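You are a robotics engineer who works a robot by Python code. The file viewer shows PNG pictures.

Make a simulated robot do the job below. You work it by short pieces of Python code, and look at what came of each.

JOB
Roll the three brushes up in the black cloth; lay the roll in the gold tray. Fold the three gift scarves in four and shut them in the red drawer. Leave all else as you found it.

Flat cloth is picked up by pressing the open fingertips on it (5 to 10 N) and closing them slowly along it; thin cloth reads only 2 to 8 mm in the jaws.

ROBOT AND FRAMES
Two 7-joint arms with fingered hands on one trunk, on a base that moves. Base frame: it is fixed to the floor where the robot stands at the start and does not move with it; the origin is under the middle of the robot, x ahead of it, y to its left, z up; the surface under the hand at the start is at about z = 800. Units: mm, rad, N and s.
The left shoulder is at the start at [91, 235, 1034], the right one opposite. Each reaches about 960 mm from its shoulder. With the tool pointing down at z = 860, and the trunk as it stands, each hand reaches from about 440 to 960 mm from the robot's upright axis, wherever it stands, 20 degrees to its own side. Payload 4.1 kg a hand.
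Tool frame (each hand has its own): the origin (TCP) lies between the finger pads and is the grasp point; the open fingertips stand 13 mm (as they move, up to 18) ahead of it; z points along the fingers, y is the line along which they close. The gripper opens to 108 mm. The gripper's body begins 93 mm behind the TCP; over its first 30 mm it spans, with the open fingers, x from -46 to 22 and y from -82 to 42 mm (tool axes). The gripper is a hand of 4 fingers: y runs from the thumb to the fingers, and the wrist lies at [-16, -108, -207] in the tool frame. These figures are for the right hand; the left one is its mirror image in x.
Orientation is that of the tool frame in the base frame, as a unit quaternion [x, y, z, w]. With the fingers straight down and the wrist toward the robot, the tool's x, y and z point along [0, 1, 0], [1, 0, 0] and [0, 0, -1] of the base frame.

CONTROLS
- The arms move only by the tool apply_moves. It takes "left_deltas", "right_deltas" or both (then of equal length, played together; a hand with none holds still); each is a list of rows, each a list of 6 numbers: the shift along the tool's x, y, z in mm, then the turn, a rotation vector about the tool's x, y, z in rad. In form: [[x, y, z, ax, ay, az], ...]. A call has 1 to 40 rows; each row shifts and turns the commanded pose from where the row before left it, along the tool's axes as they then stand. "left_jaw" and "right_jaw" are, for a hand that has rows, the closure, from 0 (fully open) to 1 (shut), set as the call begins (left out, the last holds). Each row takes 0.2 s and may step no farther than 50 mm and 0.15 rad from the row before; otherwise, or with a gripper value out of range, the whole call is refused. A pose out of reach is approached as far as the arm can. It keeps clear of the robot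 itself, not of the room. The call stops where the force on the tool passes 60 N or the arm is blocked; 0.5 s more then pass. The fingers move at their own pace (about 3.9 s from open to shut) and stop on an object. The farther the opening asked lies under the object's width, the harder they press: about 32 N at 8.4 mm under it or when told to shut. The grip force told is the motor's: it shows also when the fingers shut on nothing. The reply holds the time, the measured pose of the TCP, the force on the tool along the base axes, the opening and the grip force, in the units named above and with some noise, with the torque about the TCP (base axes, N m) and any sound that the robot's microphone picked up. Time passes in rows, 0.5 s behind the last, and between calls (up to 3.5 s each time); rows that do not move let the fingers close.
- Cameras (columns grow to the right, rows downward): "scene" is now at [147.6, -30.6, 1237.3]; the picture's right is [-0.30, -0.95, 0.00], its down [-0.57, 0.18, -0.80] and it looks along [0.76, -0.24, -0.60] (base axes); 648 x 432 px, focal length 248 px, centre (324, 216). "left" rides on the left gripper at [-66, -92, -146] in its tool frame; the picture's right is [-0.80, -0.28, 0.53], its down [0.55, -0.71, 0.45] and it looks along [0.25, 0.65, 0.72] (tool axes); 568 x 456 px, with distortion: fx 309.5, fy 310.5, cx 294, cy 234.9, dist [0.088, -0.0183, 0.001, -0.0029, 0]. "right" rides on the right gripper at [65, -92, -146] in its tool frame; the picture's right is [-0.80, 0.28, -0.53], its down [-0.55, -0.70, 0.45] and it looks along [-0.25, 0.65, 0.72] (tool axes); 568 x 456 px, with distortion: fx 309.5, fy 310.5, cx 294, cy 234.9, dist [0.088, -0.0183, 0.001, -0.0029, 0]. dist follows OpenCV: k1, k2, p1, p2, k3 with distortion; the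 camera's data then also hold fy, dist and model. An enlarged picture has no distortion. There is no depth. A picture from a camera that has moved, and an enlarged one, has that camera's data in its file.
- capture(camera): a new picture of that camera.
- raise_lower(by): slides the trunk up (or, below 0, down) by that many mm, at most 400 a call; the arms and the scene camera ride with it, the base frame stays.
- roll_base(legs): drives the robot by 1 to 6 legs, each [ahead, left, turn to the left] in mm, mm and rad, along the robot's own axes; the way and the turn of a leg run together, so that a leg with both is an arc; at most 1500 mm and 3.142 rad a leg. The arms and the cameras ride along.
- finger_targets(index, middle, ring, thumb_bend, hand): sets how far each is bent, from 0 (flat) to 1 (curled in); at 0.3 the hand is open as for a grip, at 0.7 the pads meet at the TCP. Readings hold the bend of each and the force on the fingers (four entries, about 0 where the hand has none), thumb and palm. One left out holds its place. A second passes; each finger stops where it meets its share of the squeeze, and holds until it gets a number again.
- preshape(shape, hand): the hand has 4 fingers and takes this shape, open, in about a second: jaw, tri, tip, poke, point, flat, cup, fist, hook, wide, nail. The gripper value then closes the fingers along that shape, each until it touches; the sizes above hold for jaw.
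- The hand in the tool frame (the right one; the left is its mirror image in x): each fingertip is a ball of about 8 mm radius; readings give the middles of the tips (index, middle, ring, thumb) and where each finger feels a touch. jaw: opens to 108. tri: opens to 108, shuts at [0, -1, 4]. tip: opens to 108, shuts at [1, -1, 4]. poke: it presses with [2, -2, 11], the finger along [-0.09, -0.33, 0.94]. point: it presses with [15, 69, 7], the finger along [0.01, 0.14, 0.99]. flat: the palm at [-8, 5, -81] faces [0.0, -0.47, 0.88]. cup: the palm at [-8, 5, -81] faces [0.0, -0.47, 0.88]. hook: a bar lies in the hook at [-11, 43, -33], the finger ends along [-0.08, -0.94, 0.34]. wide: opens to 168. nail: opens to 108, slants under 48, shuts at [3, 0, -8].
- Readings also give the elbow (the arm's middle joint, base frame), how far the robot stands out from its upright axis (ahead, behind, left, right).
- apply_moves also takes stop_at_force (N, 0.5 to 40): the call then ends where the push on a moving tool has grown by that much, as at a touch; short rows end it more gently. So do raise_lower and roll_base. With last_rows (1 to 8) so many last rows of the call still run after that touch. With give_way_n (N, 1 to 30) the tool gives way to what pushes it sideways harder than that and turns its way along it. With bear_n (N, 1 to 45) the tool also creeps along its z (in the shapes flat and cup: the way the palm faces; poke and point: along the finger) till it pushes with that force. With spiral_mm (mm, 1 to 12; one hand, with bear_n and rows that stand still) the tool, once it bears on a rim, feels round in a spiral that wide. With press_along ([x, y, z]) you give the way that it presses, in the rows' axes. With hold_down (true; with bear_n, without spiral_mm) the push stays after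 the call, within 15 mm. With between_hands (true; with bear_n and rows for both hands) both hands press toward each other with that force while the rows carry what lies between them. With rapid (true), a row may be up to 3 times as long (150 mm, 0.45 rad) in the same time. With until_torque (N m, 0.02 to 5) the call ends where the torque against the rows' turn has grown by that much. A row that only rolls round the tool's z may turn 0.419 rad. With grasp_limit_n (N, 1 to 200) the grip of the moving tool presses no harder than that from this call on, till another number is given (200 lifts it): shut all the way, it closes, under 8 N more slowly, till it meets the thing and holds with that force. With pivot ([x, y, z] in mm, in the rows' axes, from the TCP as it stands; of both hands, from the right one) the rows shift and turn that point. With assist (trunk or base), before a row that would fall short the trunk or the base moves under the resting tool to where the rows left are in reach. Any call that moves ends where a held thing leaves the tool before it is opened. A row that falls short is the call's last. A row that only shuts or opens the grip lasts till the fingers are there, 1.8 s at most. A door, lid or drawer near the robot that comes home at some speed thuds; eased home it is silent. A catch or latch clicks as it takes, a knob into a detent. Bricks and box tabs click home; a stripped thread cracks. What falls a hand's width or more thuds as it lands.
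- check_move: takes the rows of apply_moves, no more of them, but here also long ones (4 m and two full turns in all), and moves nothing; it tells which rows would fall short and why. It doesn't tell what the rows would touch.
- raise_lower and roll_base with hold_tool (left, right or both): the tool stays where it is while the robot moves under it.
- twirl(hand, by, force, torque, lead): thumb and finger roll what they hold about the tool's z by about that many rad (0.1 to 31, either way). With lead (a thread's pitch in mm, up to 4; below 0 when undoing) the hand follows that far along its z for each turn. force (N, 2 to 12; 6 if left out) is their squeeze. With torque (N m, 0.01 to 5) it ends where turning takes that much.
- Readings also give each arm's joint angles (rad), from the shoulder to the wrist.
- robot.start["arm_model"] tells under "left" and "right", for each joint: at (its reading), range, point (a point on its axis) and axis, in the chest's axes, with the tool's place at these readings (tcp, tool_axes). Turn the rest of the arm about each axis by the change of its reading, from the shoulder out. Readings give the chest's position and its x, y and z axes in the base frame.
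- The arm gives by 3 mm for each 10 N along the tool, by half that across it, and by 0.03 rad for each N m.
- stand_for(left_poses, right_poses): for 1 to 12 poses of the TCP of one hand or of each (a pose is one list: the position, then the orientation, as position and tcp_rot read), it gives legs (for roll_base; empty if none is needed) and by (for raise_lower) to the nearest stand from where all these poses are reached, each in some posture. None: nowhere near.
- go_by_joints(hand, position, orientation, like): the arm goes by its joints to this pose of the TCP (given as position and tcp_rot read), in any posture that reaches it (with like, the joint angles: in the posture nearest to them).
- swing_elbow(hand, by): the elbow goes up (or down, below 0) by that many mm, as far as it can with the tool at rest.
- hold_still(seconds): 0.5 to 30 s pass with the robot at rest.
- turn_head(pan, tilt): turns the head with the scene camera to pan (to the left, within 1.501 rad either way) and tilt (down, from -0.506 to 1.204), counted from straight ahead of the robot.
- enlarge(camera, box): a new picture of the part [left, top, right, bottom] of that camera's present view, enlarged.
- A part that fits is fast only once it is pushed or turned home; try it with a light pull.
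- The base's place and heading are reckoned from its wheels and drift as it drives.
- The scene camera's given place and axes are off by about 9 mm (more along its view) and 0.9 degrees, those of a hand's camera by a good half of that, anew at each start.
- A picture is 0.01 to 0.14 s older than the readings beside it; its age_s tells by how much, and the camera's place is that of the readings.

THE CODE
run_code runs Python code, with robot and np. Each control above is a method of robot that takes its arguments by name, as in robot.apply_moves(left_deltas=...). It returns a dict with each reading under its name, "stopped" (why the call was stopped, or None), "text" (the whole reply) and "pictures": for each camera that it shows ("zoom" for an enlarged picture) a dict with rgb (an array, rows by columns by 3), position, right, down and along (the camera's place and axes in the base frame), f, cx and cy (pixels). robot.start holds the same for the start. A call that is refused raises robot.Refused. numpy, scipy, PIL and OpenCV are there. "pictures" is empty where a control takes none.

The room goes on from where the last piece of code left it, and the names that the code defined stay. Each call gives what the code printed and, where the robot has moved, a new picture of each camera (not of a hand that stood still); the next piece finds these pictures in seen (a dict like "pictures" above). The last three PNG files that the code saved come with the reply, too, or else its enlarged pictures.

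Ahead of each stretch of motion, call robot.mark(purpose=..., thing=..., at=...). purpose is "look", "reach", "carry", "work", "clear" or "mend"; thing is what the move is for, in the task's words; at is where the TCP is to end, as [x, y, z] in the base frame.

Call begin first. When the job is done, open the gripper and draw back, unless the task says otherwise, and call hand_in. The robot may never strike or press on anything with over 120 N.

Request:
begin()

```text
The code runs in /workdir/runs/start0.
time: 0.0
left_position: [653.5, 140.9, 934.9]
left_tcp_rot: [0.707, 0.707, -0.001, -0.001]
left_ft_force: [0.0, 0.0, 0.0]
left_moment: [0.0, 0.0, 0.0]
left_finger_gap: 107.6
left_grasp_force: 0.2
left_shape: jaw
left_bend: [0.3, 0.3, 0.3, 0.3]
left_finger forces: [0.0, 0.1, 0.0, 0.0, 0.1, 0.1]
left_fingertips: [[-8.8, 61.1, 4.3], [9.9, 61.5, 3.7], [28.2, 61.7, 0.8], [7.3, -61.3, 2.5]]
left_joint angles: [1.25, 0.894, -0.857, 2.075, 0.99, -1.709, 1.269]
left_elbow: [411.0, 446.0, 1010.0]
right_position: [463.7, -317.8, 990.4]
right_tcp_rot: [0.708, 0.706, 0.0, -0.001]
right_ft_force: [0.0, 0.0, 0.0]
right_moment: [0.0, 0.0, 0.0]
right_finger_gap: 107.8
right_grasp_force: 0.1
right_shape: jaw
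right_bend: [0.3, 0.3, 0.3, 0.3]
right_finger forces: [0.1, 0.0, 0.0, 0.0, 0.0, 0.0]
right_fingertips: [[9.0, 60.5, 3.9], [-10.0, 62.4, 4.3], [-26.9, 61.7, 0.7], [-7.2, -60.7, 1.6]]
right_joint angles: [0.819, 1.522, -0.14, 2.173, -1.656, 1.635, -2.306]
right_elbow: [206.0, -600.0, 1066.0]
trunk travel left (down, up): [-526.0, 414.0]
robot x, y, heading: [-0.6, 1.0, -0.001]
stands out: [740.0, 290.0, 520.0, 680.0]
chest position: [3.8, -0.9, 1019.4]
chest axes: [[1.0, 0.0, -0.0037], [0.0, 1.0, 0.0009], [0.0037, -0.0009, 1.0]]
head pan, tilt: [-0.307, 0.635]
at 0 s; pictures: scene, right, left
```

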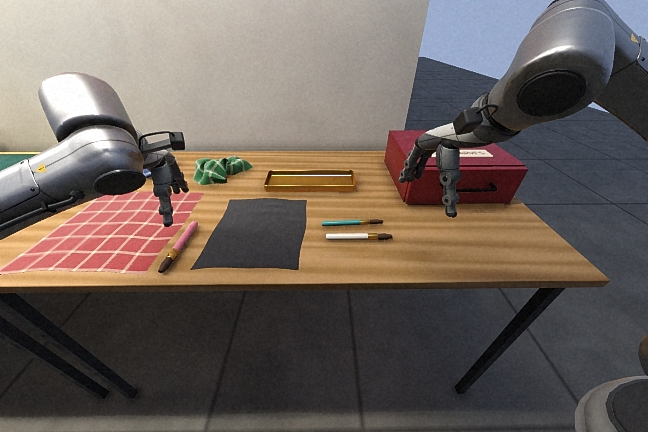

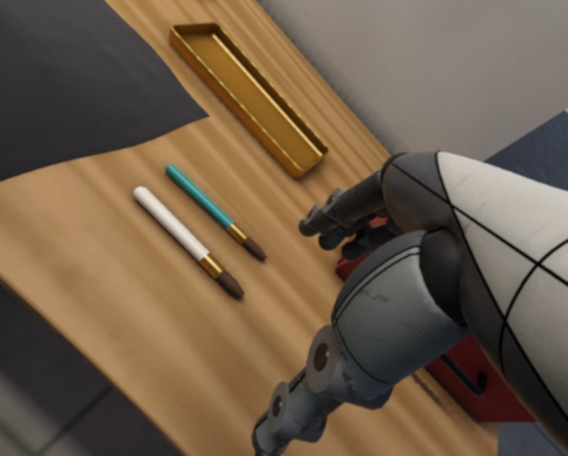

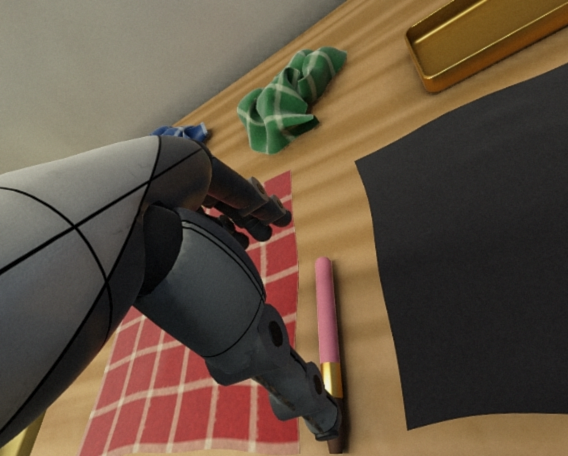

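```python
import numpy as np, cv2
from PIL import Image
print(robot.start.keys())
print({k:v for k,v in robot.start['pictures']['scene'].items() if k!='rgb'})
print(robot.start['arm_model'])
z=robot.enlarge(camera='scene', box=[0,120,220,290])
Image.fromarray(z['pictures']['zoom']['rgb']).save('a.png')
z=robot.enlarge(camera='scene', box=[170,140,410,290])
Image.fromarray(z['pictures']['zoom']['rgb']).save('b.png')
z=robot.enlarge(camera='scene', box=[370,110,560,240])
Image.fromarray(z['pictures']['zoom']['rgb']).save('c.png')
print({k:v for k,v in z['pictures']['zoom'].items() if k!='rgb'}, z['pictures']['zoom']['rgb'].shape)
```

```text
dict_keys(['stopped', 'text', 'time', 'left_position', 'left_tcp_rot', 'left_ft_force', 'left_moment', 'left_finger_gap', 'left_grasp_force', 'left_shape', 'left_bend', 'left_finger forces', 'left_fingertips', 'left_joint angles', 'left_elbow', 'right_position', 'right_tcp_rot', 'right_ft_force', 'right_moment', 'right_finger_gap', 'right_grasp_force', 'right_shape', 'right_bend', 'right_finger forces', 'right_fingertips', 'right_joint angles', 'right_elbow', 'trunk travel left (down, up)', 'robot x, y, heading', 'stands out', 'chest position', 'chest axes', 'head pan, tilt', 'pictures', 'arm_model'])
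{'position': array([ 147.6,  -30.6, 1237.3]), 'right': array([-3.020e-01, -9.533e-01,  3.000e-04]), 'down': array([-0.5689,  0.18  , -0.8025]), 'along': array([ 0.7649, -0.2425, -0.5967]), 'f': 248.1, 'cx': 324.0, 'cy': 216.0, 'age_s': 0.109}
{'left': {'at': [1.24913, 0.89308, -0.85713, 2.07607, 0.98995, -1.70815, 1.26973], 'range': [[-1.15192, 2.96706], [-0.40143, 2.56563], [-2.56563, 2.56563], [0.03491, 2.51327], [-2.86234, 2.86234], [-2.00713, 2.00713], [-3.00197, 3.00197]], 'point': [[66.2, 166.5, 0.4], [86.8, 235.8, 14.6], [177.2, 306.0, 5.1], [407.3, 446.4, -8.2], [454.1, 352.0, 24.3], [537.3, 159.1, 126.7], [570.6, 159.0, 82.9]], 'axis': [[0.0011, -0.9556, -0.2947], [0.3127, -0.2796, 0.9078], [-0.787, -0.6114, 0.0829], [0.1117, -0.2733, -0.9554], [-0.1501, 0.9458, -0.2881], [-0.7599, -0.2967, -0.5783], [-0.6059, 0.0014, 0.7955]], 'slides': [False, False, False, False, False, False, False], 'tcp': [646.6, 142.5, -79.7], 'tool_axes': [[0.0007, 1.0, -0.0012], [1.0, -0.0007, 0.0052], [0.0052, -0.0012, -1.0]]}, 'right': {'at': [0.81804, 1.5221, -0.1398, 2.17206, -1.65649, 1.6345, -2.30628], 'range': [[-1.15192, 2.96706], [-0.40143, 2.56563], [-2.56563, 2.56563], [0.03491, 2.51327], [-2.86234, 2.86234], [-2.00713, 2.00713], [-3.00197, 3.00197]], 'point': [[66.2, -164.8, 0.7], [82.1, -236.3, 7.4], [110.7, -347.4, 13.9], [201.8, -599.1, 47.7], [274.2, -542.0, 108.1], [346.8, -332.3, 181.5], [380.2, -332.3, 137.8]], 'axis': [[-0.0011, -0.9551, 0.2964], [-0.681, -0.2163, -0.6996], [0.2492, -0.9668, 0.0563], [-0.587, -0.1045, 0.8028], [0.4942, 0.7392, 0.4576], [-0.5886, 0.6718, -0.4496], [0.607, 0.0, -0.7947]], 'slides': [False, False, False, False, False, False, False], 'tcp': [456.4, -316.1, -24.8], 'tool_axes': [[0.0009, 1.0, 0.0006], [1.0, -0.0009, 0.0065], [0.0065, 0.0006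, -1.0]]}}
{'position': array([ 147.6,  -30.6, 1237.3]), 'right': array([-3.020e-01, -9.533e-01,  3.000e-04]), 'down': array([-0.5689,  0.18  , -0.8025]), 'along': array([ 0.7649, -0.2425, -0.5967]), 'f': 824.5, 'cx': -144.6, 'cy': 352.2, 'age_s': 0.109} (432, 648, 3)
at 0 s; pictures: a.png, b.png, c.png
```

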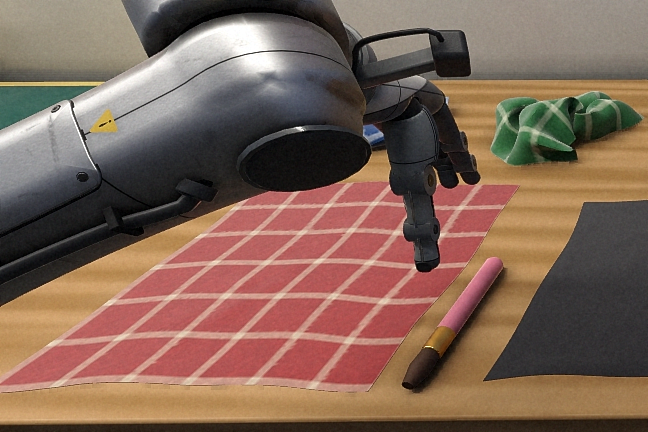

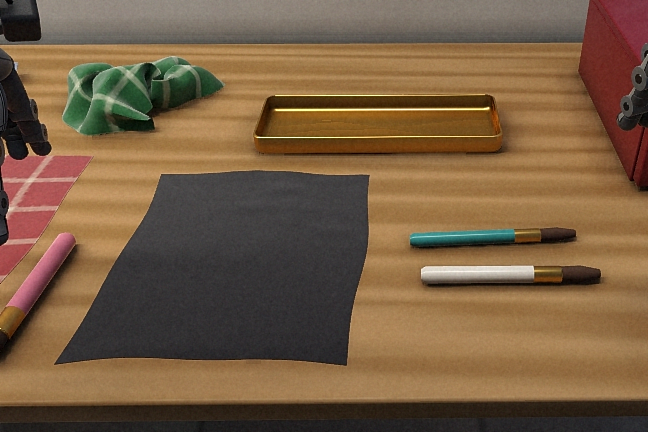

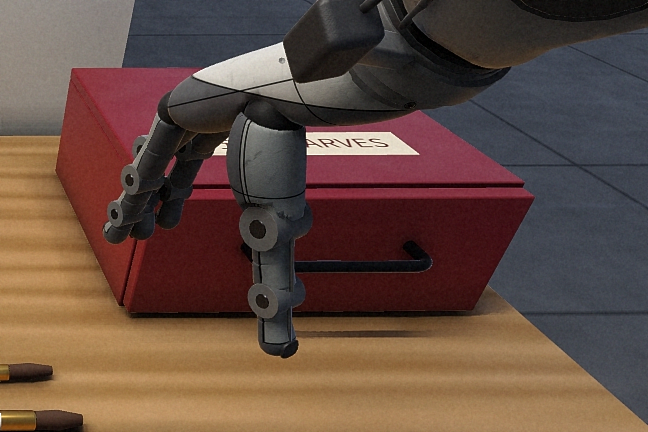

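```python
P0=robot.start['pictures']
robot.mark(purpose='look', thing='gift scarves', at=[653,141,935])
r=robot.turn_head(pan=0.45, tilt=0.6)
print(r['text'])
print(r['pictures'].keys())
```

```text
time: 1.5
left_position: [653.6, 140.4, 935.0]
left_tcp_rot: [0.707, 0.707, -0.001, -0.002]
left_ft_force: [-0.7, 0.3, -0.5]
left_moment: [0.01, -0.08, 0.05]
left_finger_gap: 107.6
left_grasp_force: 0.0
left_shape: jaw
left_bend: [0.3, 0.3, 0.3, 0.3]
left_finger forces: [0.0, 0.0, 0.0, 0.1, 0.0, 0.0]
left_fingertips: [[-8.8, 61.1, 4.3], [9.9, 61.5, 3.7], [28.2, 61.7, 0.8], [7.3, -61.3, 2.5]]
left_joint angles: [1.251, 0.892, -0.857, 2.075, 0.991, -1.71, 1.269]
left_elbow: [411.0, 445.0, 1010.0]
right_position: [463.5, -317.5, 990.4]
right_tcp_rot: [0.708, 0.706, 0.001, -0.002]
right_ft_force: [0.0, -0.5, -0.2]
right_moment: [0.02, -0.07, 0.08]
right_finger_gap: 107.8
right_grasp_force: 0.1
right_shape: jaw
right_bend: [0.3, 0.3, 0.3, 0.3]
right_finger forces: [0.0, 0.0, 0.1, 0.0, 0.0, 0.0]
right_fingertips: [[9.0, 60.5, 3.9], [-10.0, 62.4, 4.3], [-26.9, 61.7, 0.7], [-7.2, -60.7, 1.6]]
right_joint angles: [0.819, 1.522, -0.14, 2.173, -1.656, 1.635, -2.306]
right_elbow: [206.0, -600.0, 1066.0]
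trunk travel left (down, up): [-526.0, 414.0]
robot x, y, heading: [-0.6, 1.0, -0.001]
stands out: [740.0, 290.0, 520.0, 680.0]
chest position: [3.8, -0.9, 1019.4]
chest axes: [[1.0, 0.0, -0.0037], [0.0, 1.0, 0.0008], [0.0037, -0.0008, 1.0]]
head pan, tilt: [0.45, 0.6]
dict_keys([])
at 2 s; pictures: scene
```

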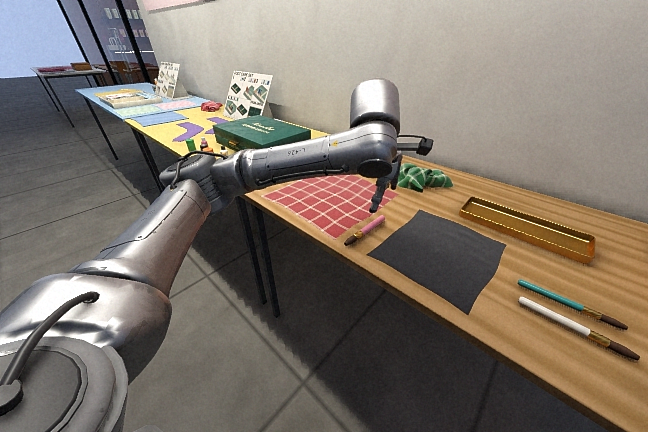

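```python
from scipy.spatial.transform import Rotation as R, Slerp
def ray(p,u,v):
    if 'dist' in p and p.get('dist') is not None and np.any(np.array(p['dist'])!=0):
        K=np.array([[p['f'],0,p['cx']],[0,p.get('fy',p['f']),p['cy']],[0,0,1]],float)
        x,y=cv2.undistortPoints(np.array([[[u,v]]],float),K,np.array(p['dist'],float))[0,0]
    else:
        x=(u-p['cx'])/p['f']; y=(v-p['cy'])/p.get('fy',p['f'])
    d=np.array(p['along'])+x*np.array(p['right'])+y*np.array(p['down'])
    return np.array(p['position'],float), d/np.linalg.norm(d)
def onz(p,u,v,z=800):
    o,d=ray(p,u,v); return o+d*(z-o[2])/d[2]
def proj(p,X):
    X=np.atleast_2d(np.array(X,float))-np.array(p['position'])
    c=np.stack([X@np.array(p['right']),X@np.array(p['down']),X@np.array(p['along'])],1)
    x=c[:,0]/c[:,2]; y=c[:,1]/c[:,2]
    if 'dist' in p and p.get('dist') is not None:
        k1,k2,p1,p2,k3=p['dist']; r2=x*x+y*y; q=1+k1*r2+k2*r2**2+k3*r2**3
        x,y=x*q+2*p1*x*y+p2*(r2+2*x*x), y*q+p1*(r2+2*y*y)+2*p2*x*y
    return np.stack([p['f']*x+p['cx'],p.get('fy',p['f'])*y+p['cy']],1)
def tri(*obs):
    A=np.zeros((3,3));b=np.zeros(3);rs=[]
    for p,u,v in obs:
        o,d=ray(p,u,v);M=np.eye(3)-np.outer(d,d);A+=M;b+=M@o;rs.append((o,M))
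    X=np.linalg.solve(A,b)
    return X,[round(float(np.linalg.norm(M@(X-o))),1) for o,M in rs]
np.set_printoptions(precision=1,suppress=True,linewidth=160)
P1=dict(seen)
print({k:v for k,v in P1['scene'].items() if k!='rgb'})
s=P0['scene']
for n,(u,v) in dict(tabFL=(0,287),tabFR=(609,282),tabBL=(200,152),tabBR=(385,151),blkFL=(191,269),blkFR=(299,270),blkBR=(307,200),blkBL=(230,199),redFR=(126,273),redBR=(176,193),redFL=(0,272),drawFL=(408,204),drawFR=(511,203)).items():
    print(n,onz(s,u,v))
print(tri((s,229.6,199.3),(P0['left'],355,161),(P1['scene'],420,209)))
print(tri((s,190.6,269),(P0['left'],408,430),(P1['scene'],367,255)))
print(tri((s,306.7,200),(P0['right'],209,116),(P1['scene'],506,245)))
def zoom(cam,box,fn=None):
    z=robot.enlarge(camera=cam, box=box)['pictures']['zoom']
    if fn: Image.fromarray(z['rgb']).save(fn)
    return z
z1=zoom('scene',[140,50,300,170],'a.png')
z2=zoom('scene',[220,110,460,270],'b.png')
z3=zoom('left',[120,20,380,220],'c.png')
```

```text
{'position': array([ 143.7,   42. , 1240.8]), 'right': array([ 0.4, -0.9, -0. ]), 'down': array([-0.5, -0.2, -0.8]), 'along': array([ 0.7,  0.4, -0.6]), 'f': 248.1, 'cx': 324.0, 'cy': 216.0, 'age_s': 0.113}
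tabFL [674.7 526.9 800. ]
tabFR [ 291.6 -727.   800. ]
tabBL [1339.6  179.8  800. ]
tabBR [1098.  -623.7  800. ]
blkFL [605.9 144.1 800. ]
blkFR [528.3 -91.4 800. ]
blkBR [ 807.4 -182.1  800. ]
blkBL [888.7  55.2 800. ]
redFR [637.5 282.6 800. ]
redBR [982.7 228.4 800. ]
redFL [726.9 555.5 800. ]
drawFL [ 688.7 -480.6  800. ]
drawFR [ 594.9 -796.   800. ]
(array([831.2,  56.1, 831.9]), [6.2, 7.3, 2.6])
(array([588.6, 140.7, 817.8]), [2.6, 1.2, 1.6])
(array([ 767.8, -169.3,  820.6]), [5.9, 9.0, 6.4])
at 2 s; pictures: a.png, b.png, c.png
```

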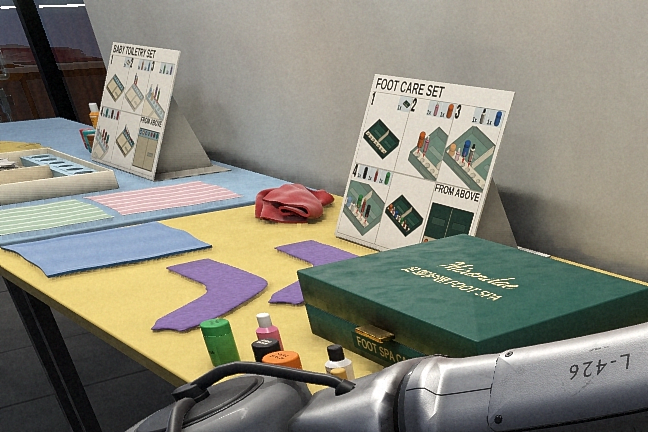

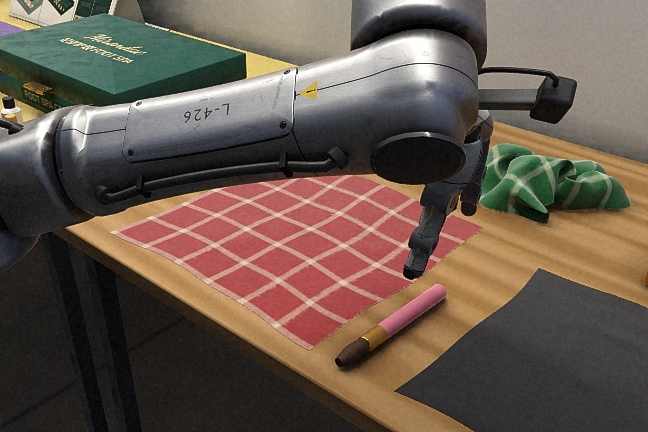

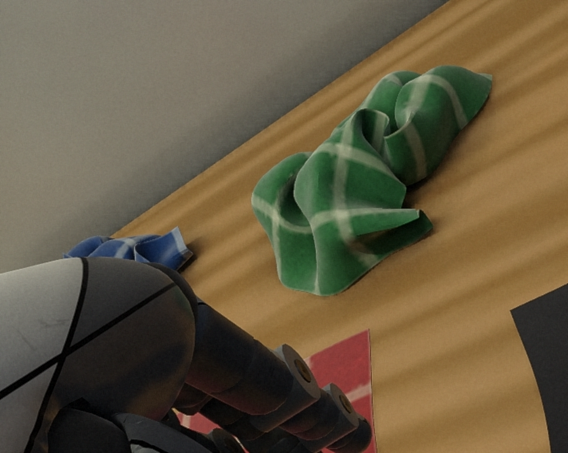

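```python
np.set_printoptions(precision=3,suppress=True,linewidth=160)
def tips(rd,h):
    Rm=R.from_quat(rd[h+'_tcp_rot']).as_matrix()
    return np.array(rd[h+'_position'])+np.array(rd[h+'_fingertips'])@Rm.T
def up(p,box,s,pts=None,rad=None):
    im=p['rgb'][box[1]:box[3],box[0]:box[2]]
    im=cv2.resize(im,None,fx=s,fy=s,interpolation=cv2.INTER_CUBIC).copy()
    if pts is not None:
        uv=proj(p,pts)
        for X,(u,v) in zip(np.atleast_2d(pts),uv):
            d=(np.array(X)-p['position'])@p['along']
            rr=int(8*p['f']/d*s)
            cv2.circle(im,(int((u-box[0])*s),int((v-box[1])*s)),rr,(0,255,0),1)
    return im
st=robot.start
a=up(P0['scene'],[140,150,220,240],6,tips(st,'left'))
b=up(P0['scene'],[390,140,470,230],6,tips(st,'right'))
Image.fromarray(np.hstack([a,b])).save('a.png')
a=up(P0['left'],[170,150,400,456],2,tips(st,'left'))
b=up(P0['right'],[200,150,430,456],2,tips(st,'right'))
Image.fromarray(np.hstack([a,b])).save('b.png')
z=zoom('scene',[340,140,448,230])
Image.fromarray(up(z,[0,0,z['rgb'].shape[1],z['rgb'].shape[0]],2,tips(r,'left'))).save('c.png')
print(P0['left'].keys())
```

```text
dict_keys(['position', 'right', 'down', 'along', 'f', 'cx', 'cy', 'fy', 'dist', 'model', 'age_s', 'rgb'])
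at 2 s; pictures: a.png, b.png, c.png
```

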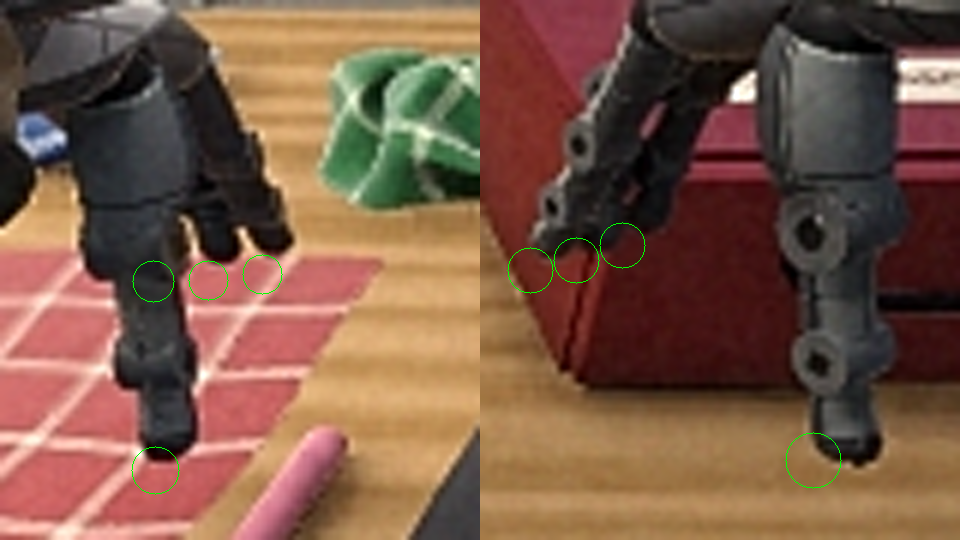

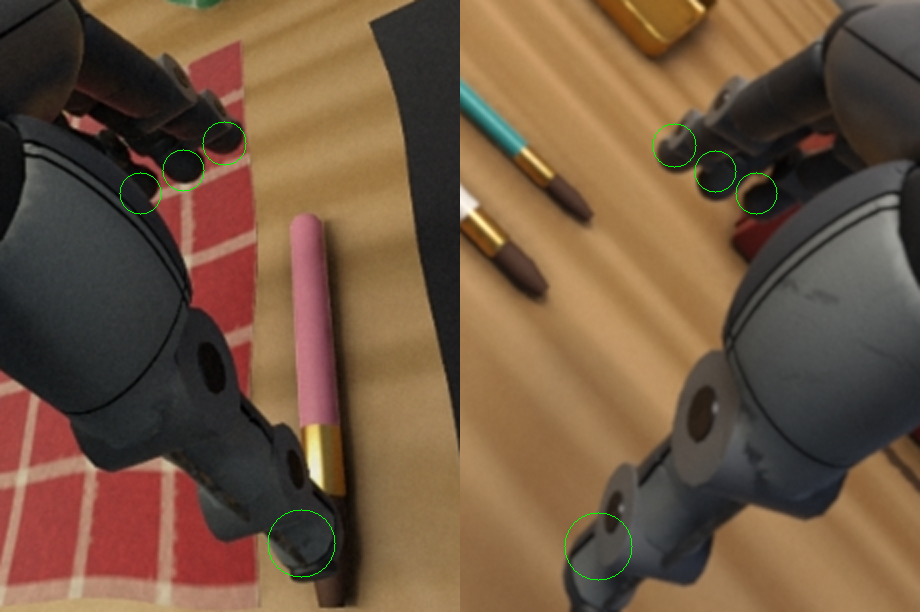

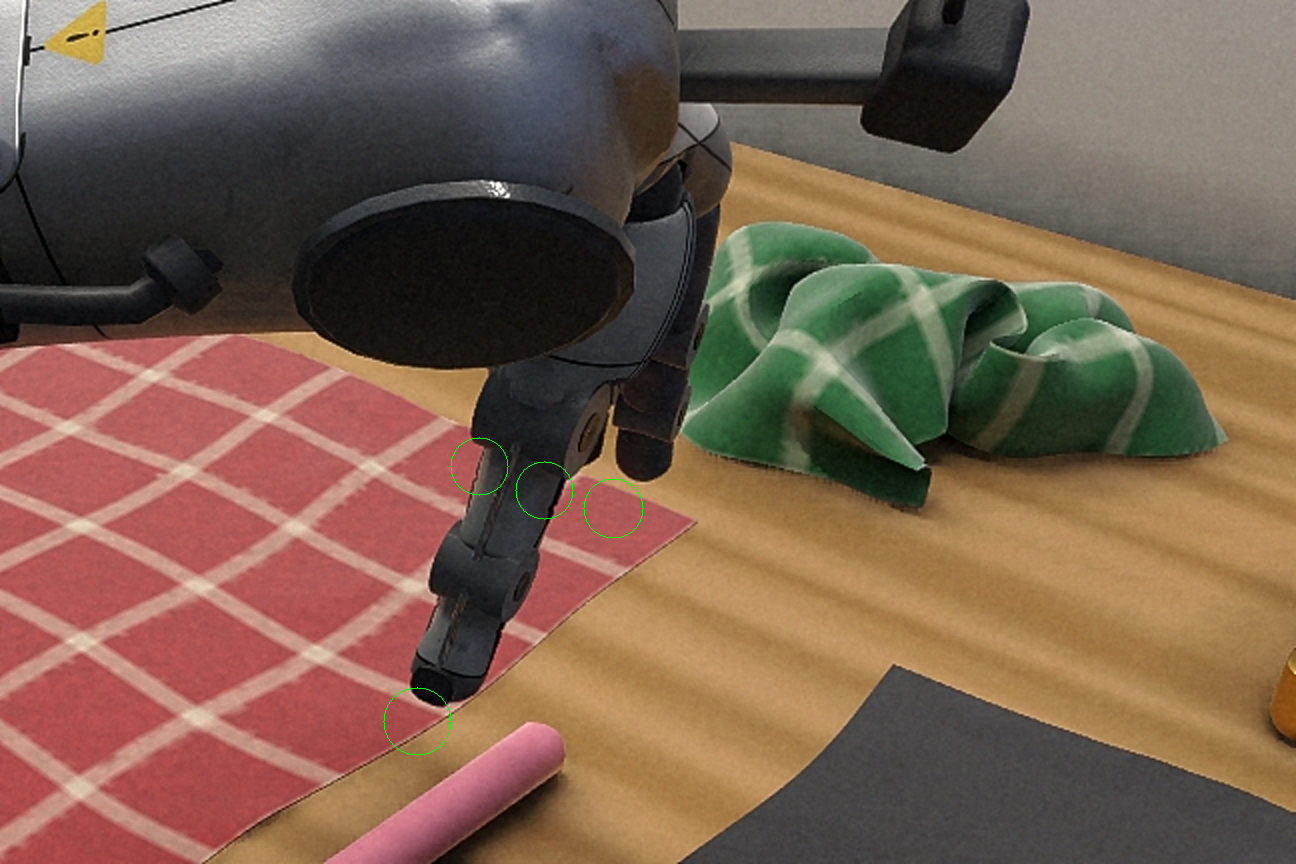

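```python
Z={}
Z['L1']=zoom('left',[280,120,568,456])
Z['R1']=zoom('right',[100,10,360,310])
Z['S1']=zoom('scene',[330,180,648,380])
for k,fn in zip(['L1','R1','S1'],['a.png','b.png','c.png']):
    im=Z[k]['rgb']; print(k,im.shape,Z[k]['f'],Z[k]['cx'],Z[k]['cy'],Z[k].keys())
    Image.fromarray(cv2.resize(im,None,fx=2,fy=2,interpolation=cv2.INTER_CUBIC)).save(fn)
```

```text
L1 (453, 568, 3) 431.2 171.7 157.7 dict_keys(['position', 'right', 'down', 'along', 'f', 'cx', 'cy', 'age_s', 'rgb'])
R1 (453, 568, 3) 483.3 378.5 337.1 dict_keys(['position', 'right', 'down', 'along', 'f', 'cx', 'cy', 'age_s', 'rgb'])
S1 (432, 648, 3) 505.6 -12.2 85.6 dict_keys(['position', 'right', 'down', 'along', 'f', 'cx', 'cy', 'age_s', 'rgb'])
at 2 s; pictures: a.png, b.png, c.png
```

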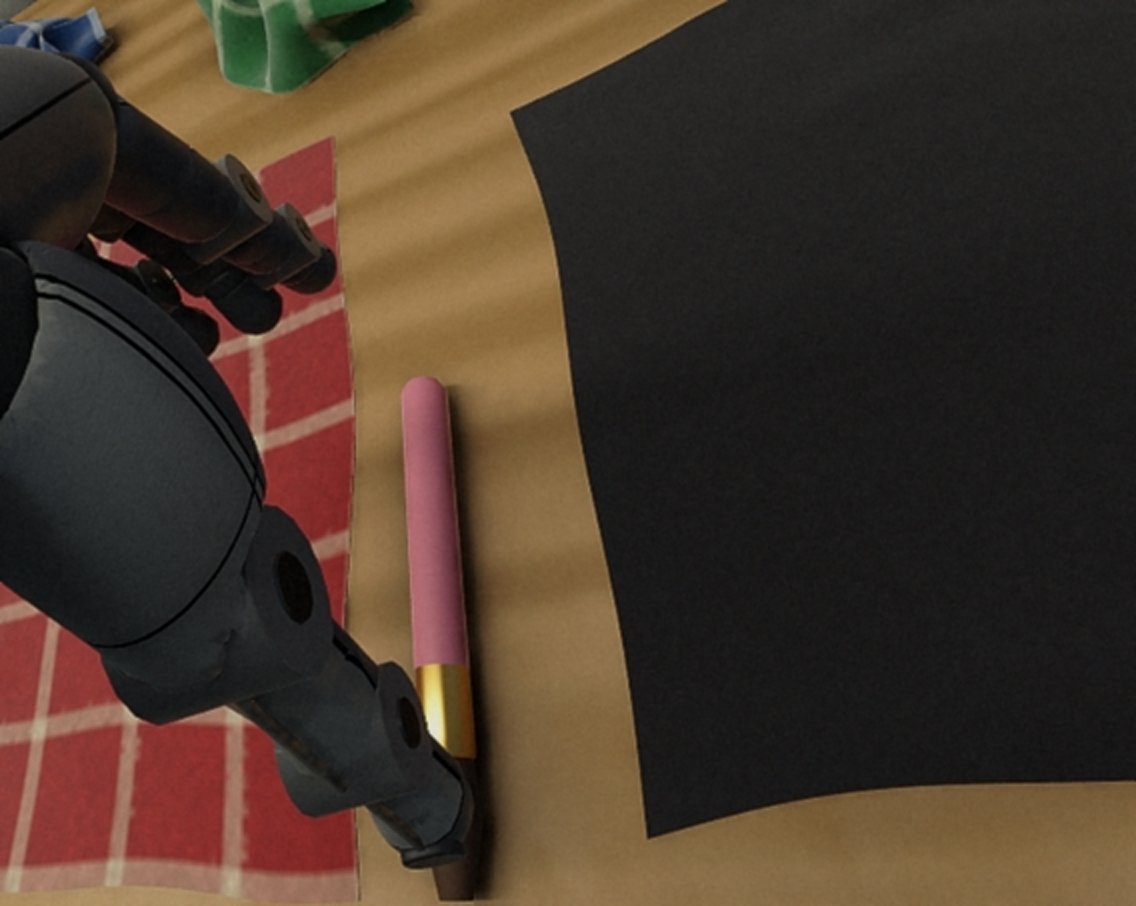

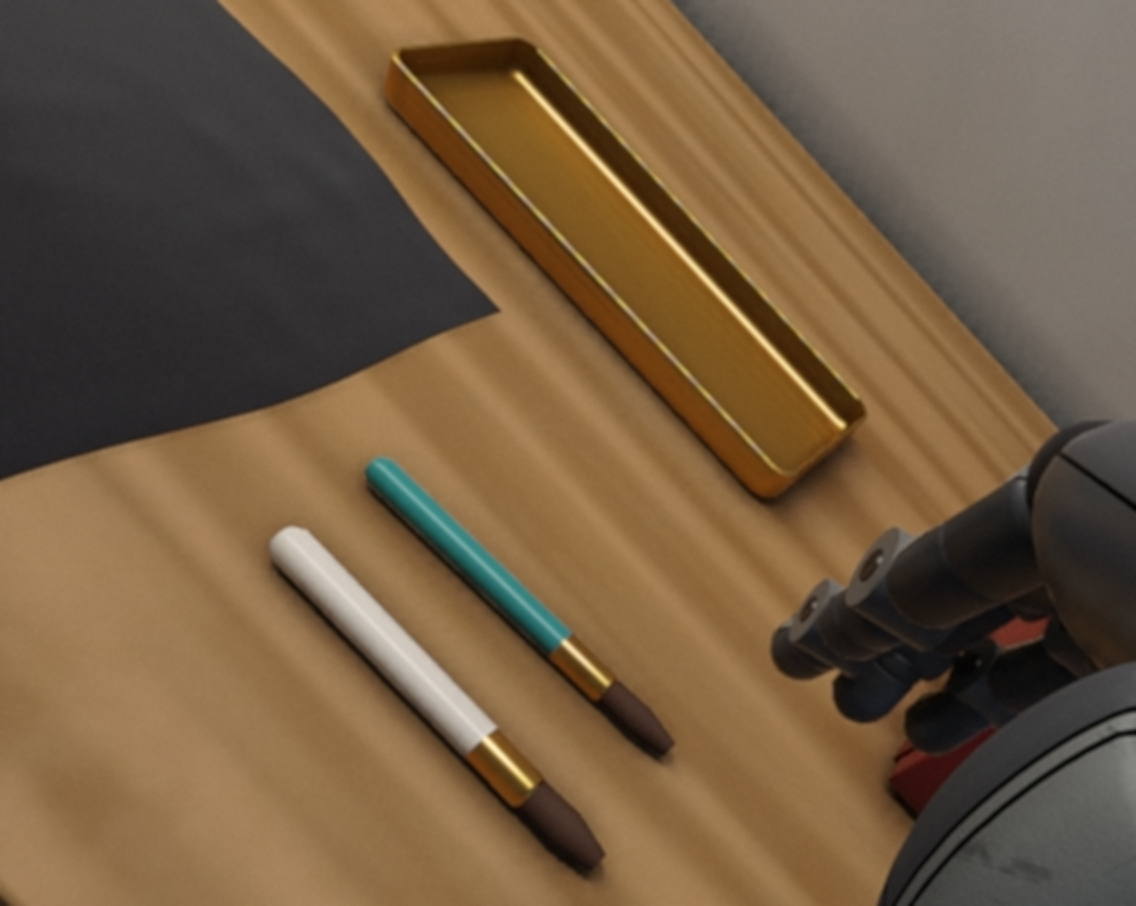

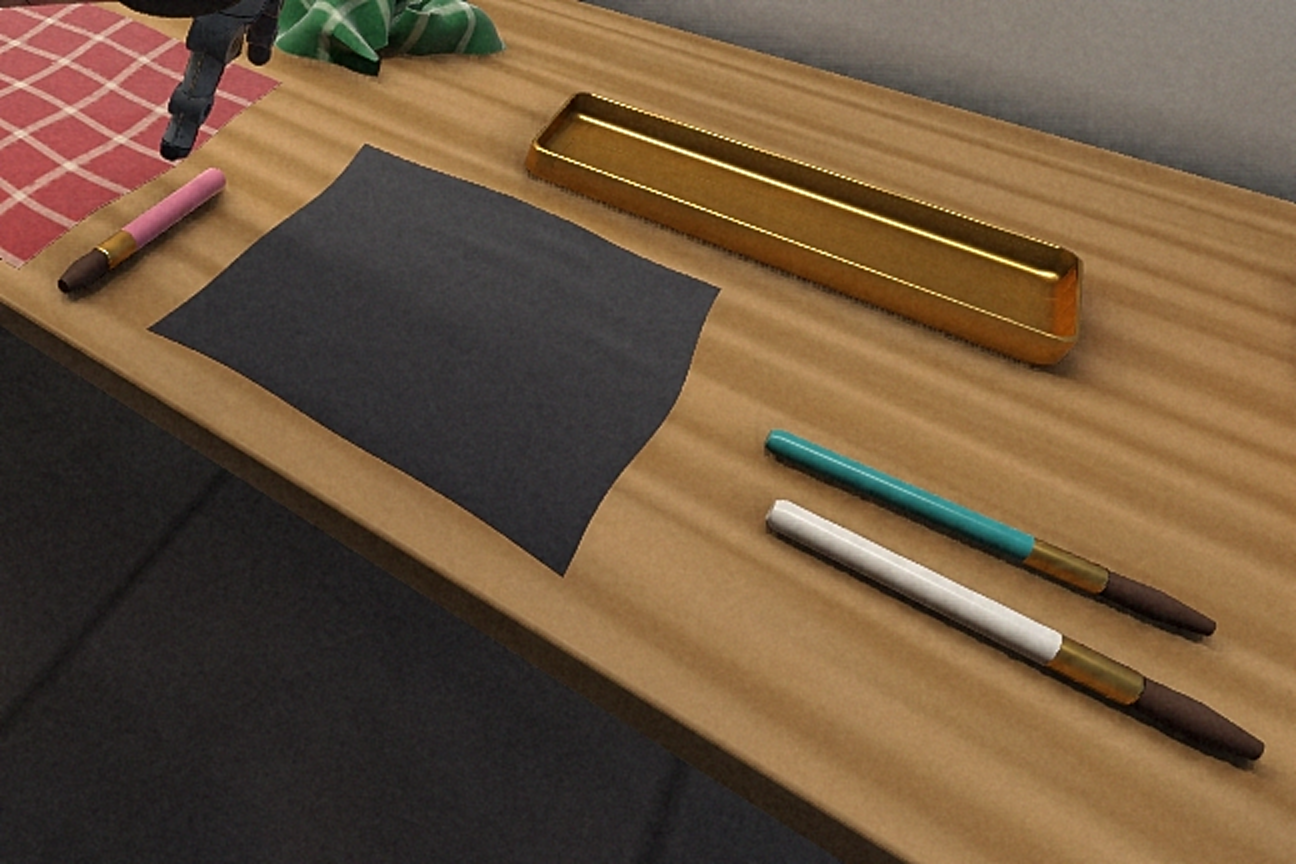

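```python
from scipy.optimize import least_squares
CAL={'scene':np.zeros(6),'left':np.zeros(6),'right':np.zeros(6)}
def fix(p,cam,c=None):
    c=CAL[cam] if c is None else c
    M=np.stack([p['right'],p['down'],p['along']],1).astype(float)
    U,_,Vt=np.linalg.svd(M);M=U@Vt
    q=dict(p);q['position']=np.array(p['position'])+M@c[:3]
    M2=M@R.from_rotvec(c[3:]).as_matrix()
    q['right'],q['down'],q['along']=M2[:,0],M2[:,1],M2[:,2]
    return q
s0=P0['scene']
def zb(u,v): return (170+u/2.7,135+v/2.7)
def za(u,v): return (u/2.541,120+v/2.541)
OBS=[] # cam,pic,name,(u,v),sigma px
def add(cam,p,d,sc=1,sg=1.0):
    for n,(u,v) in d.items(): OBS.append((cam,{k:x for k,x in p.items() if k!='rgb'},n,(u/sc,v/sc),sg))
add('left',Z['L1'],dict(blkBL=(511,113),blkFL=(647,838),redBR=(333,136),redFR=(359,901)),2,0.8)
add('left',Z['L1'],dict(Li=(308,268),Lm=(252,305)),2,3)
add('right',Z['R1'],dict(blkBR=(500,311),tealT=(668,747),whT=(597,862)),2,1)
add('right',Z['R1'],dict(tealE=(377,466),whE=(284,539)),2,2)
add('right',Z['R1'],dict(Ri=(800,652),Rm=(863,692),Rr=(935,722)),2,3)
add('scene',Z['S1'],dict(blkBL=(365,144),blkFL=(148,328),blkFR=(563,576),blkBR=(720,289),redBR=(281,83),redFR=(20,268),tealT=(1213,628),whT=(1261,750)),2,0.8)
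add('scene',Z['S1'],dict(tealE=(771,441),whE=(773,514)),2,1.5)
add('scene',s0,dict(blkFL=zb(54,364),blkFR=zb(347,365),blkBR=zb(370,175),blkBL=zb(162,174),redBR=zb(93,156),tealE=zb(410,240),tealT=zb(576,234),whE=zb(420,274),whT=zb(601,274),redFR=za(369,391)),1,0.5)
add('scene',s0,dict(Li=(140+270/6,150+230/6),Lm=(140+218/6,150+238/6),Lt=(140+167/6,150+432/6),Rt=(390+366/6,140+438/6),Ri=(390+70/6,140+240/6)),1,1.0)
add('scene',z,dict(Li=(644,452),Lt=(445,678)),2,3)
KN=dict(zip(['Li','Lm','Lr','Lt'],tips(st,'left')));KN.update(dict(zip(['Ri','Rm','Rr','Rt'],tips(st,'right'))))
HGT=dict(blkBL=1,blkFL=1,blkFR=1,blkBR=1,redBR=1,redFR=1,tealT=8,whT=9,tealE=8,whE=9)
def solve(ztp=(800,30),verbose=True):
    names=sorted({o[2] for o in OBS if o[2] not in KN})
    x0=[np.zeros(18),[ztp[0]]]
    for n in names:
        o=[o for o in OBS if o[2]==n][0]; x0.append(onz(o[1],*o[3],805))
    x0=np.concatenate(x0)
    cams=['scene','left','right']
    def f(x,det=False):
        res=[];d=[]
        C={c:x[6*i:6*i+6]*[1,1,1,.01,.01,.01] for i,c in enumerate(cams)}
        X={n:x[19+3*i:22+3*i] for i,n in enumerate(names)};X.update(KN)
        for cam,p,n,uv,sg in OBS:
            e=proj(fix(p,cam,C[cam]),X[n])[0]-uv;res+=list(e/sg);d.append((cam,n,e))
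        for n in names:
            if n in HGT: res.append((X[n][2]-x[18]-HGT[n])/1.0)
        res+=list(x[0:6]/[6,6,9,1,1,1])+list(x[6:12]/[3,3,4,.55,.55,.55])+list(x[12:18]/[3,3,4,.55,.55,.55])+[(x[18]-ztp[0])/ztp[1]]
        return (C,X,d) if det else np.array(res)
    s=least_squares(f,x0)
    C,X,d=f(s.x,True)
    cov=np.linalg.inv(s.jac.T@s.jac)
    if verbose:
        print('zt',s.x[18],'+-',cov[18,18]**.5,'cost',s.cost)
        for c in C: print(c,C[c])
        for n in names: print(n,X[n])
        print([(c,n,np.round(e,1).tolist()) for c,n,e in d if np.abs(e).max()>1.2])
    return C,X,s.x[18]
C,X,zt=solve()
```

```text
zt 800.1690196183578 +- 2.3081615371339668 cost 17.170229026934383
scene [-5.854  3.204  3.731 -0.016 -0.002 -0.003]
left [-0.576  3.102 -0.023  0.002  0.003  0.005]
right [-0.408 -3.042  0.139 -0.001  0.    -0.   ]
blkBL [853.727  61.842 801.073]
blkBR [ 780.502 -166.903  801.316]
blkFL [587.756 148.755 801.118]
blkFR [514.7   -80.088 801.076]
redBR [918.423 140.024 801.137]
redFR [604.006 241.485 801.387]
tealE [ 645.818 -176.015  807.969]
tealT [ 606.797 -338.064  808.286]
whE [ 592.237 -170.049  809.043]
whT [ 544.578 -330.78   809.286]
[('left', 'Lm', [-0.1, 1.5]), ('right', 'Ri', [0.5, -1.9]), ('right', 'Rm', [1.4, -1.7]), ('right', 'Rr', [-2.6, 0.7]), ('scene', 'whE', [-0.2, -1.3]), ('scene', 'Li', [0.7, 1.6]), ('scene', 'Lm', [0.5, 1.2]), ('scene', 'Rt', [-0.3, -1.9]), ('scene', 'Li', [-0.4, 2.9]), ('scene', 'Lt', [1.6, -3.6])]
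at 2 s; pictures: none, as the robot has not moved
```

```python
CAL.update(C)
s0c=fix(s0,'scene'); s1c=fix(P1['scene'],'scene')
e1=onz(s0c,0,287.5);e2=onz(s0c,609,281.5);print(e1,e2,np.degrees(np.arctan2(*(e1-e2)[:2])))
TH=np.radians(-17.5)
def Rz(a): return np.array([[np.cos(a),-np.sin(a),0],[np.sin(a),np.cos(a),0],[0,0,1]])
def T2B(p): return np.array(p,float)@Rz(TH).T
def B2T(p): return np.array(p,float)@Rz(TH)
def top(p,ur,vr,s=1.0,z=800,grid=50,gain=1.0):
    us=np.arange(ur[1],ur[0],-1/s)-.5/s;vs=np.arange(vr[1],vr[0],-1/s)-.5/s
    U,V=np.meshgrid(us,vs,indexing='ij')
    Xs=T2B(np.stack([U.ravel(),V.ravel(),np.full(U.size,z)],1))
    uv=proj(p,Xs).astype(np.float32)-.5
    uv[((Xs-p['position'])@p['along'])<20]=-100
    im=cv2.remap(p['rgb'],uv[:,0].reshape(U.shape),uv[:,1].reshape(U.shape),cv2.INTER_CUBIC)
    if gain!=1: im=(255*(im/255.)**(1/gain)).astype(np.uint8)
    if grid:
        ov=im.copy()
        for u in range(int(np.ceil(ur[0]/grid))*grid,int(ur[1])+1,grid):
            y=int((ur[1]-u)*s);cv2.line(ov,(0,y),(im.shape[1],y),(255,255,255),1)
        for v in range(int(np.ceil(vr[0]/grid))*grid,int(vr[1])+1,grid):
            x=int((vr[1]-v)*s);cv2.line(ov,(x,0),(x,im.shape[0]),(255,255,255),1)
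        im=cv2.addWeighted(im,.75,ov,.25,0)
        for u in range(int(np.ceil(ur[0]/grid))*grid,int(ur[1])+1,grid):
            cv2.putText(im,str(u),(2,int((ur[1]-u)*s)-2),0,.4,(255,255,0),1)
        for v in range(int(np.ceil(vr[0]/grid))*grid,int(vr[1])+1,grid):
            cv2.putText(im,str(v),(int((vr[1]-v)*s)+2,11),0,.4,(255,255,0),1)
    return im
def save(im,fn): Image.fromarray(im).save(fn)
save(top(s0c,(420,1250),(-700,900),0.9),'a.png')
save(top(s1c,(420,1250),(-300,1100),0.9),'b.png')
save(top(fix(P0['left'],'left'),(420,1250),(-200,1000),0.9),'c.png')
for n in X: print(n,B2T(X[n]))
```

```text
[654.732 520.607 800.   ] [ 287.443 -706.315  800.   ] 16.665506842199278
blkBL [795.618 315.7   801.073]
blkBR [794.567  75.523 801.316]
blkFL [515.821 318.612 801.118]
blkFR [514.961  78.392 801.076]
redBR [833.81  409.719 801.137]
redFR [503.435 411.936 801.387]
tealE [668.856  26.333 807.969]
tealT [ 680.37  -139.95   808.286]
whE [615.962  15.911 809.043]
whT [ 618.841 -151.712  809.286]
Li [641.791 340.867 930.427]
Lm [636.551 358.822 931.026]
Lr [631.247 376.338 933.925]
Lt [520.22  319.417 932.573]
Ri [ 592.865 -137.03   986.427]
Rm [ 600.34  -154.6    985.997]
Rr [ 604.714 -170.944  989.575]
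Rt [ 482.004 -188.614  988.876]
at 2 s; pictures: a.png, b.png, c.png
```

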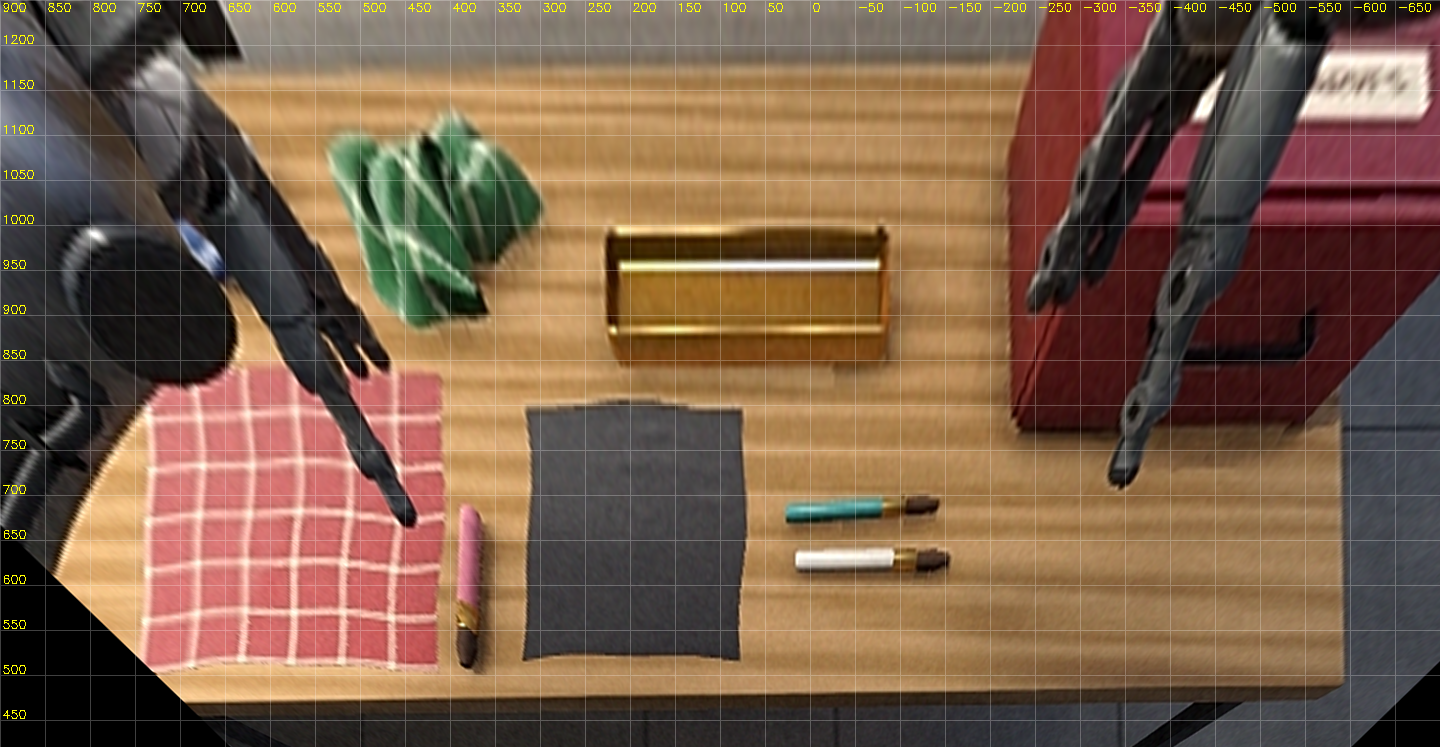

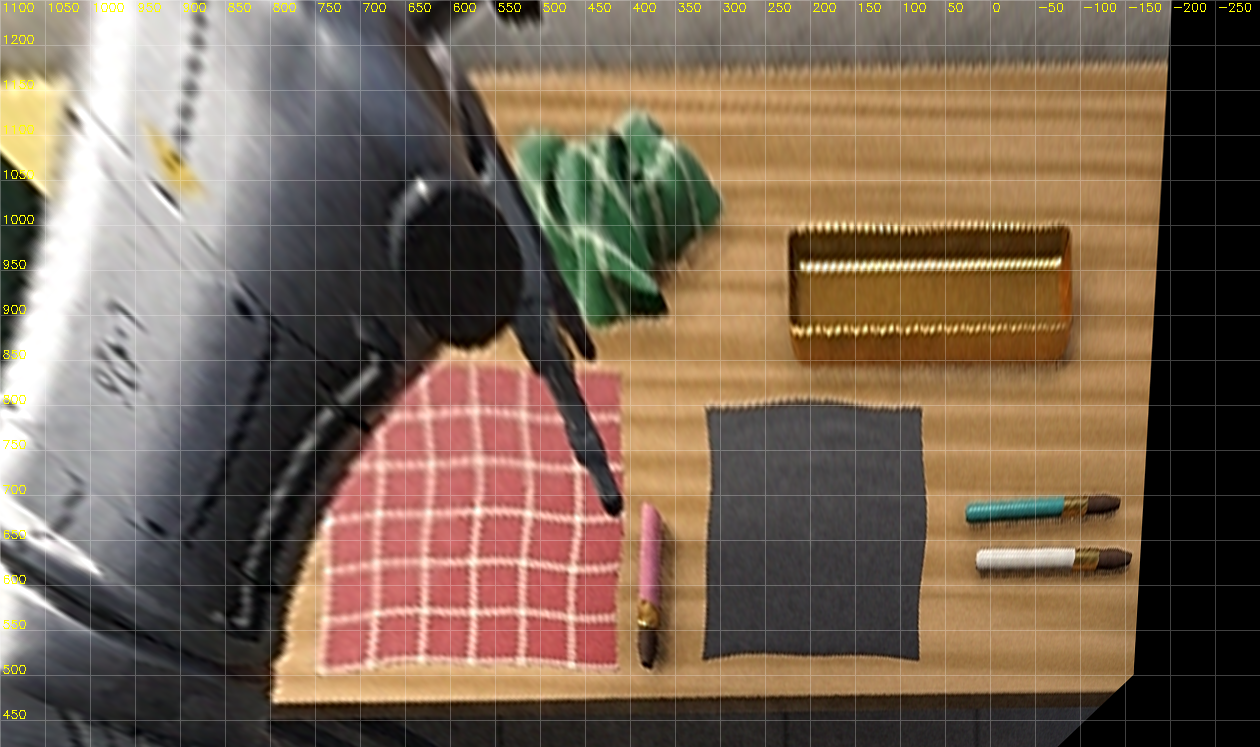

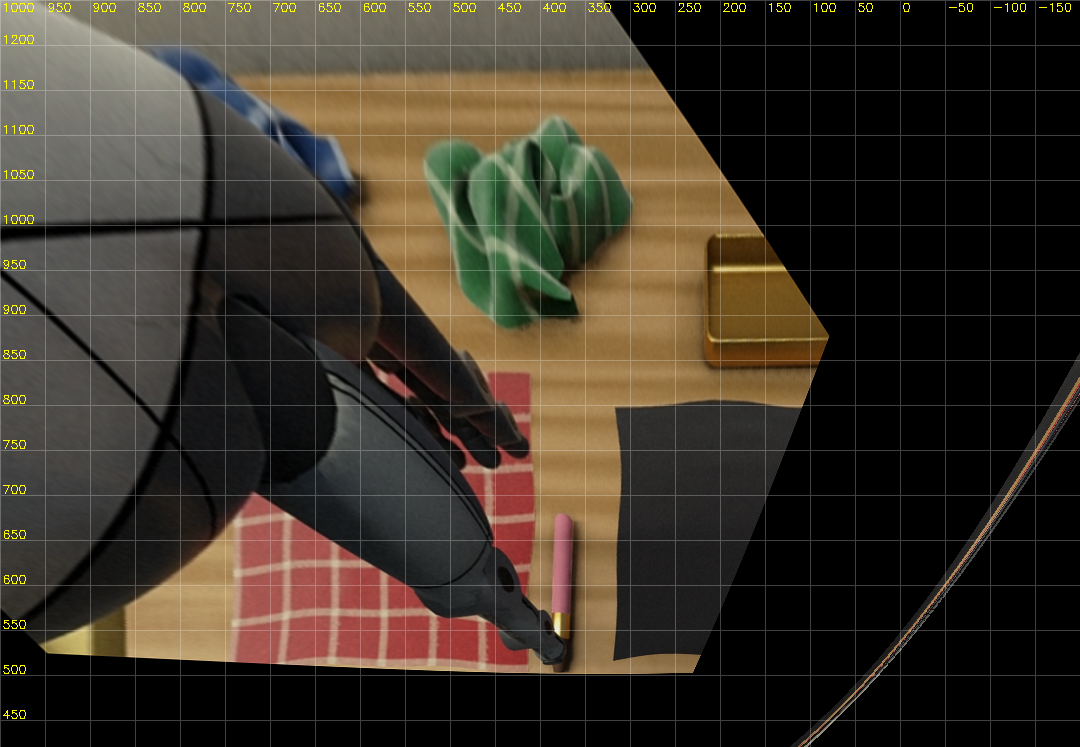

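```python
TH=np.radians(-16.7)
for n in X: print(n,B2T(X[n]))
AM=robot.start['arm_model']
def fk(h,q,full=False):
    m=AM[h];Rm=np.eye(3);t=np.zeros(3);pts=[]
    for i in range(7):
        p=np.array(m['point'][i]);a=np.array(m['axis'][i]);a=a/np.linalg.norm(a)
        pts.append(Rm@p+t)
        Ri=R.from_rotvec(a*(q[i]-m['at'][i])).as_matrix()
        t=Rm@(p-Ri@p)+t;Rm=Rm@Ri
    P=Rm@np.array(m['tcp'])+t;O=Rm@np.array(m['tool_axes']).T
    return (P,O,np.array(pts)) if full else (P,O)
def ik(h,P,O,q0,w=0.02):
    rg=np.array(AM[h]['range']);q0=np.clip(q0,rg[:,0]+.03,rg[:,1]-.03)
    def f(q):
        p,o=fk(h,q);return np.concatenate([(p-P),200*R.from_matrix(o.T@O).as_rotvec(),w*100*(q-q0)*.3])
    s=least_squares(f,q0,bounds=(rg[:,0]+.02,rg[:,1]-.02),max_nfev=60)
    return s.x,np.linalg.norm(s.fun[:6])
R0=np.array([[0,1,0],[1,0,0],[0,0,-1.]]).T
def oriT(yaw=0,pitch=0,roll=0):
    # table axes; pitch>0: fingers point ahead; roll>0: fingers point left; degrees
    return Rz(np.radians(yaw))@R.from_euler('y',-pitch,degrees=True).as_matrix()@R.from_euler('x',roll,degrees=True).as_matrix()@R0
print(oriT(0,30)[:,2],oriT(0,0,30)[:,2])
for dz in [0,150,250]:
  for h,sg in [('left',1),('right',-1)]:
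    out=[]
    for (x,y,yaw,pit) in [(500,95,0,0),(500,95,0,30),(500,95,-30,0),(780,95,0,0),(780,95,0,-30),(650,95,0,-40),(650,0,0,0),(880,0,0,0),(580,190,-90,0),(620,250,0,0)]:
        q,e=ik(h,np.array([x,sg*y,815-1019-dz]),oriT(sg*yaw,pit),np.array(st[h+'_joint angles']))
        rg=np.array(AM[h]['range']);mar=np.minimum(q-rg[:,0],rg[:,1]-q)
        out.append('%.0f/j%d:%.2f'%(e,mar.argmin()+1,mar.min()))
    print(dz,h,out)
```

```text
blkBL [799.948 304.561 801.073]
blkBR [795.544  64.422 801.316]
blkFL [520.22  311.379 801.118]
blkFR [516.006  71.194 801.076]
redBR [839.449 398.037 801.137]
redFR [509.138 404.867 801.387]
tealE [669.159  16.991 807.969]
tealT [ 678.35  -149.436  808.286]
whE [616.124   7.309 809.043]
whT [ 616.662 -160.338  809.286]
Li [646.488 331.873 930.427]
Lm [641.499 349.899 931.026]
Lr [636.44  367.487 933.925]
Lt [524.629 312.122 932.573]
Ri [ 590.894 -145.294  986.427]
Rm [ 598.123 -162.967  985.997]
Rr [ 602.269 -179.37   989.575]
Rt [ 479.323 -195.326  988.876]
[ 0.5    0.    -0.866] [ 0.     0.5   -0.866]
0 left ['1/j6:0.02', '0/j4:0.02', '0/j4:0.02', '0/j6:0.64', '0/j6:0.41', '0/j6:0.14', '0/j6:0.34', '0/j2:0.59', '0/j6:0.56', '0/j4:0.31']
0 right ['0/j6:0.12', '0/j4:0.02', '0/j4:0.33', '0/j5:0.48', '0/j7:0.03', '0/j6:0.12', '0/j6:0.40', '0/j5:0.02', '7/j3:0.02', '0/j6:0.53']
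150 left ['0/j4:0.19', '0/j4:0.28', '0/j4:0.19', '0/j6:0.86', '0/j4:0.45', '0/j6:0.36', '0/j6:0.54', '7/j4:0.33', '0/j4:0.68', '0/j4:0.46']
150 right ['0/j5:0.22', '0/j5:0.02', '0/j4:0.41', '0/j5:0.34', '8/j7:0.02', '0/j6:0.34', '0/j5:0.25', '15/j5:0.02', '0/j5:0.02', '0/j5:0.42']
250 left ['0/j4:0.41', '0/j6:0.49', '0/j4:0.40', '0/j2:0.83', '16/j4:0.33', '0/j6:0.53', '0/j6:0.72', '30/j3:0.32', '0/j4:0.83', '0/j4:0.66']
250 right ['0/j5:0.02', '62/j5:0.02', '0/j5:0.29', '0/j5:0.25', '24/j7:0.02', '0/j7:0.29', '0/j5:0.06', '39/j5:0.02', '0/j5:0.02', '0/j5:0.29']
at 2 s; pictures: none, as the robot has not moved
```

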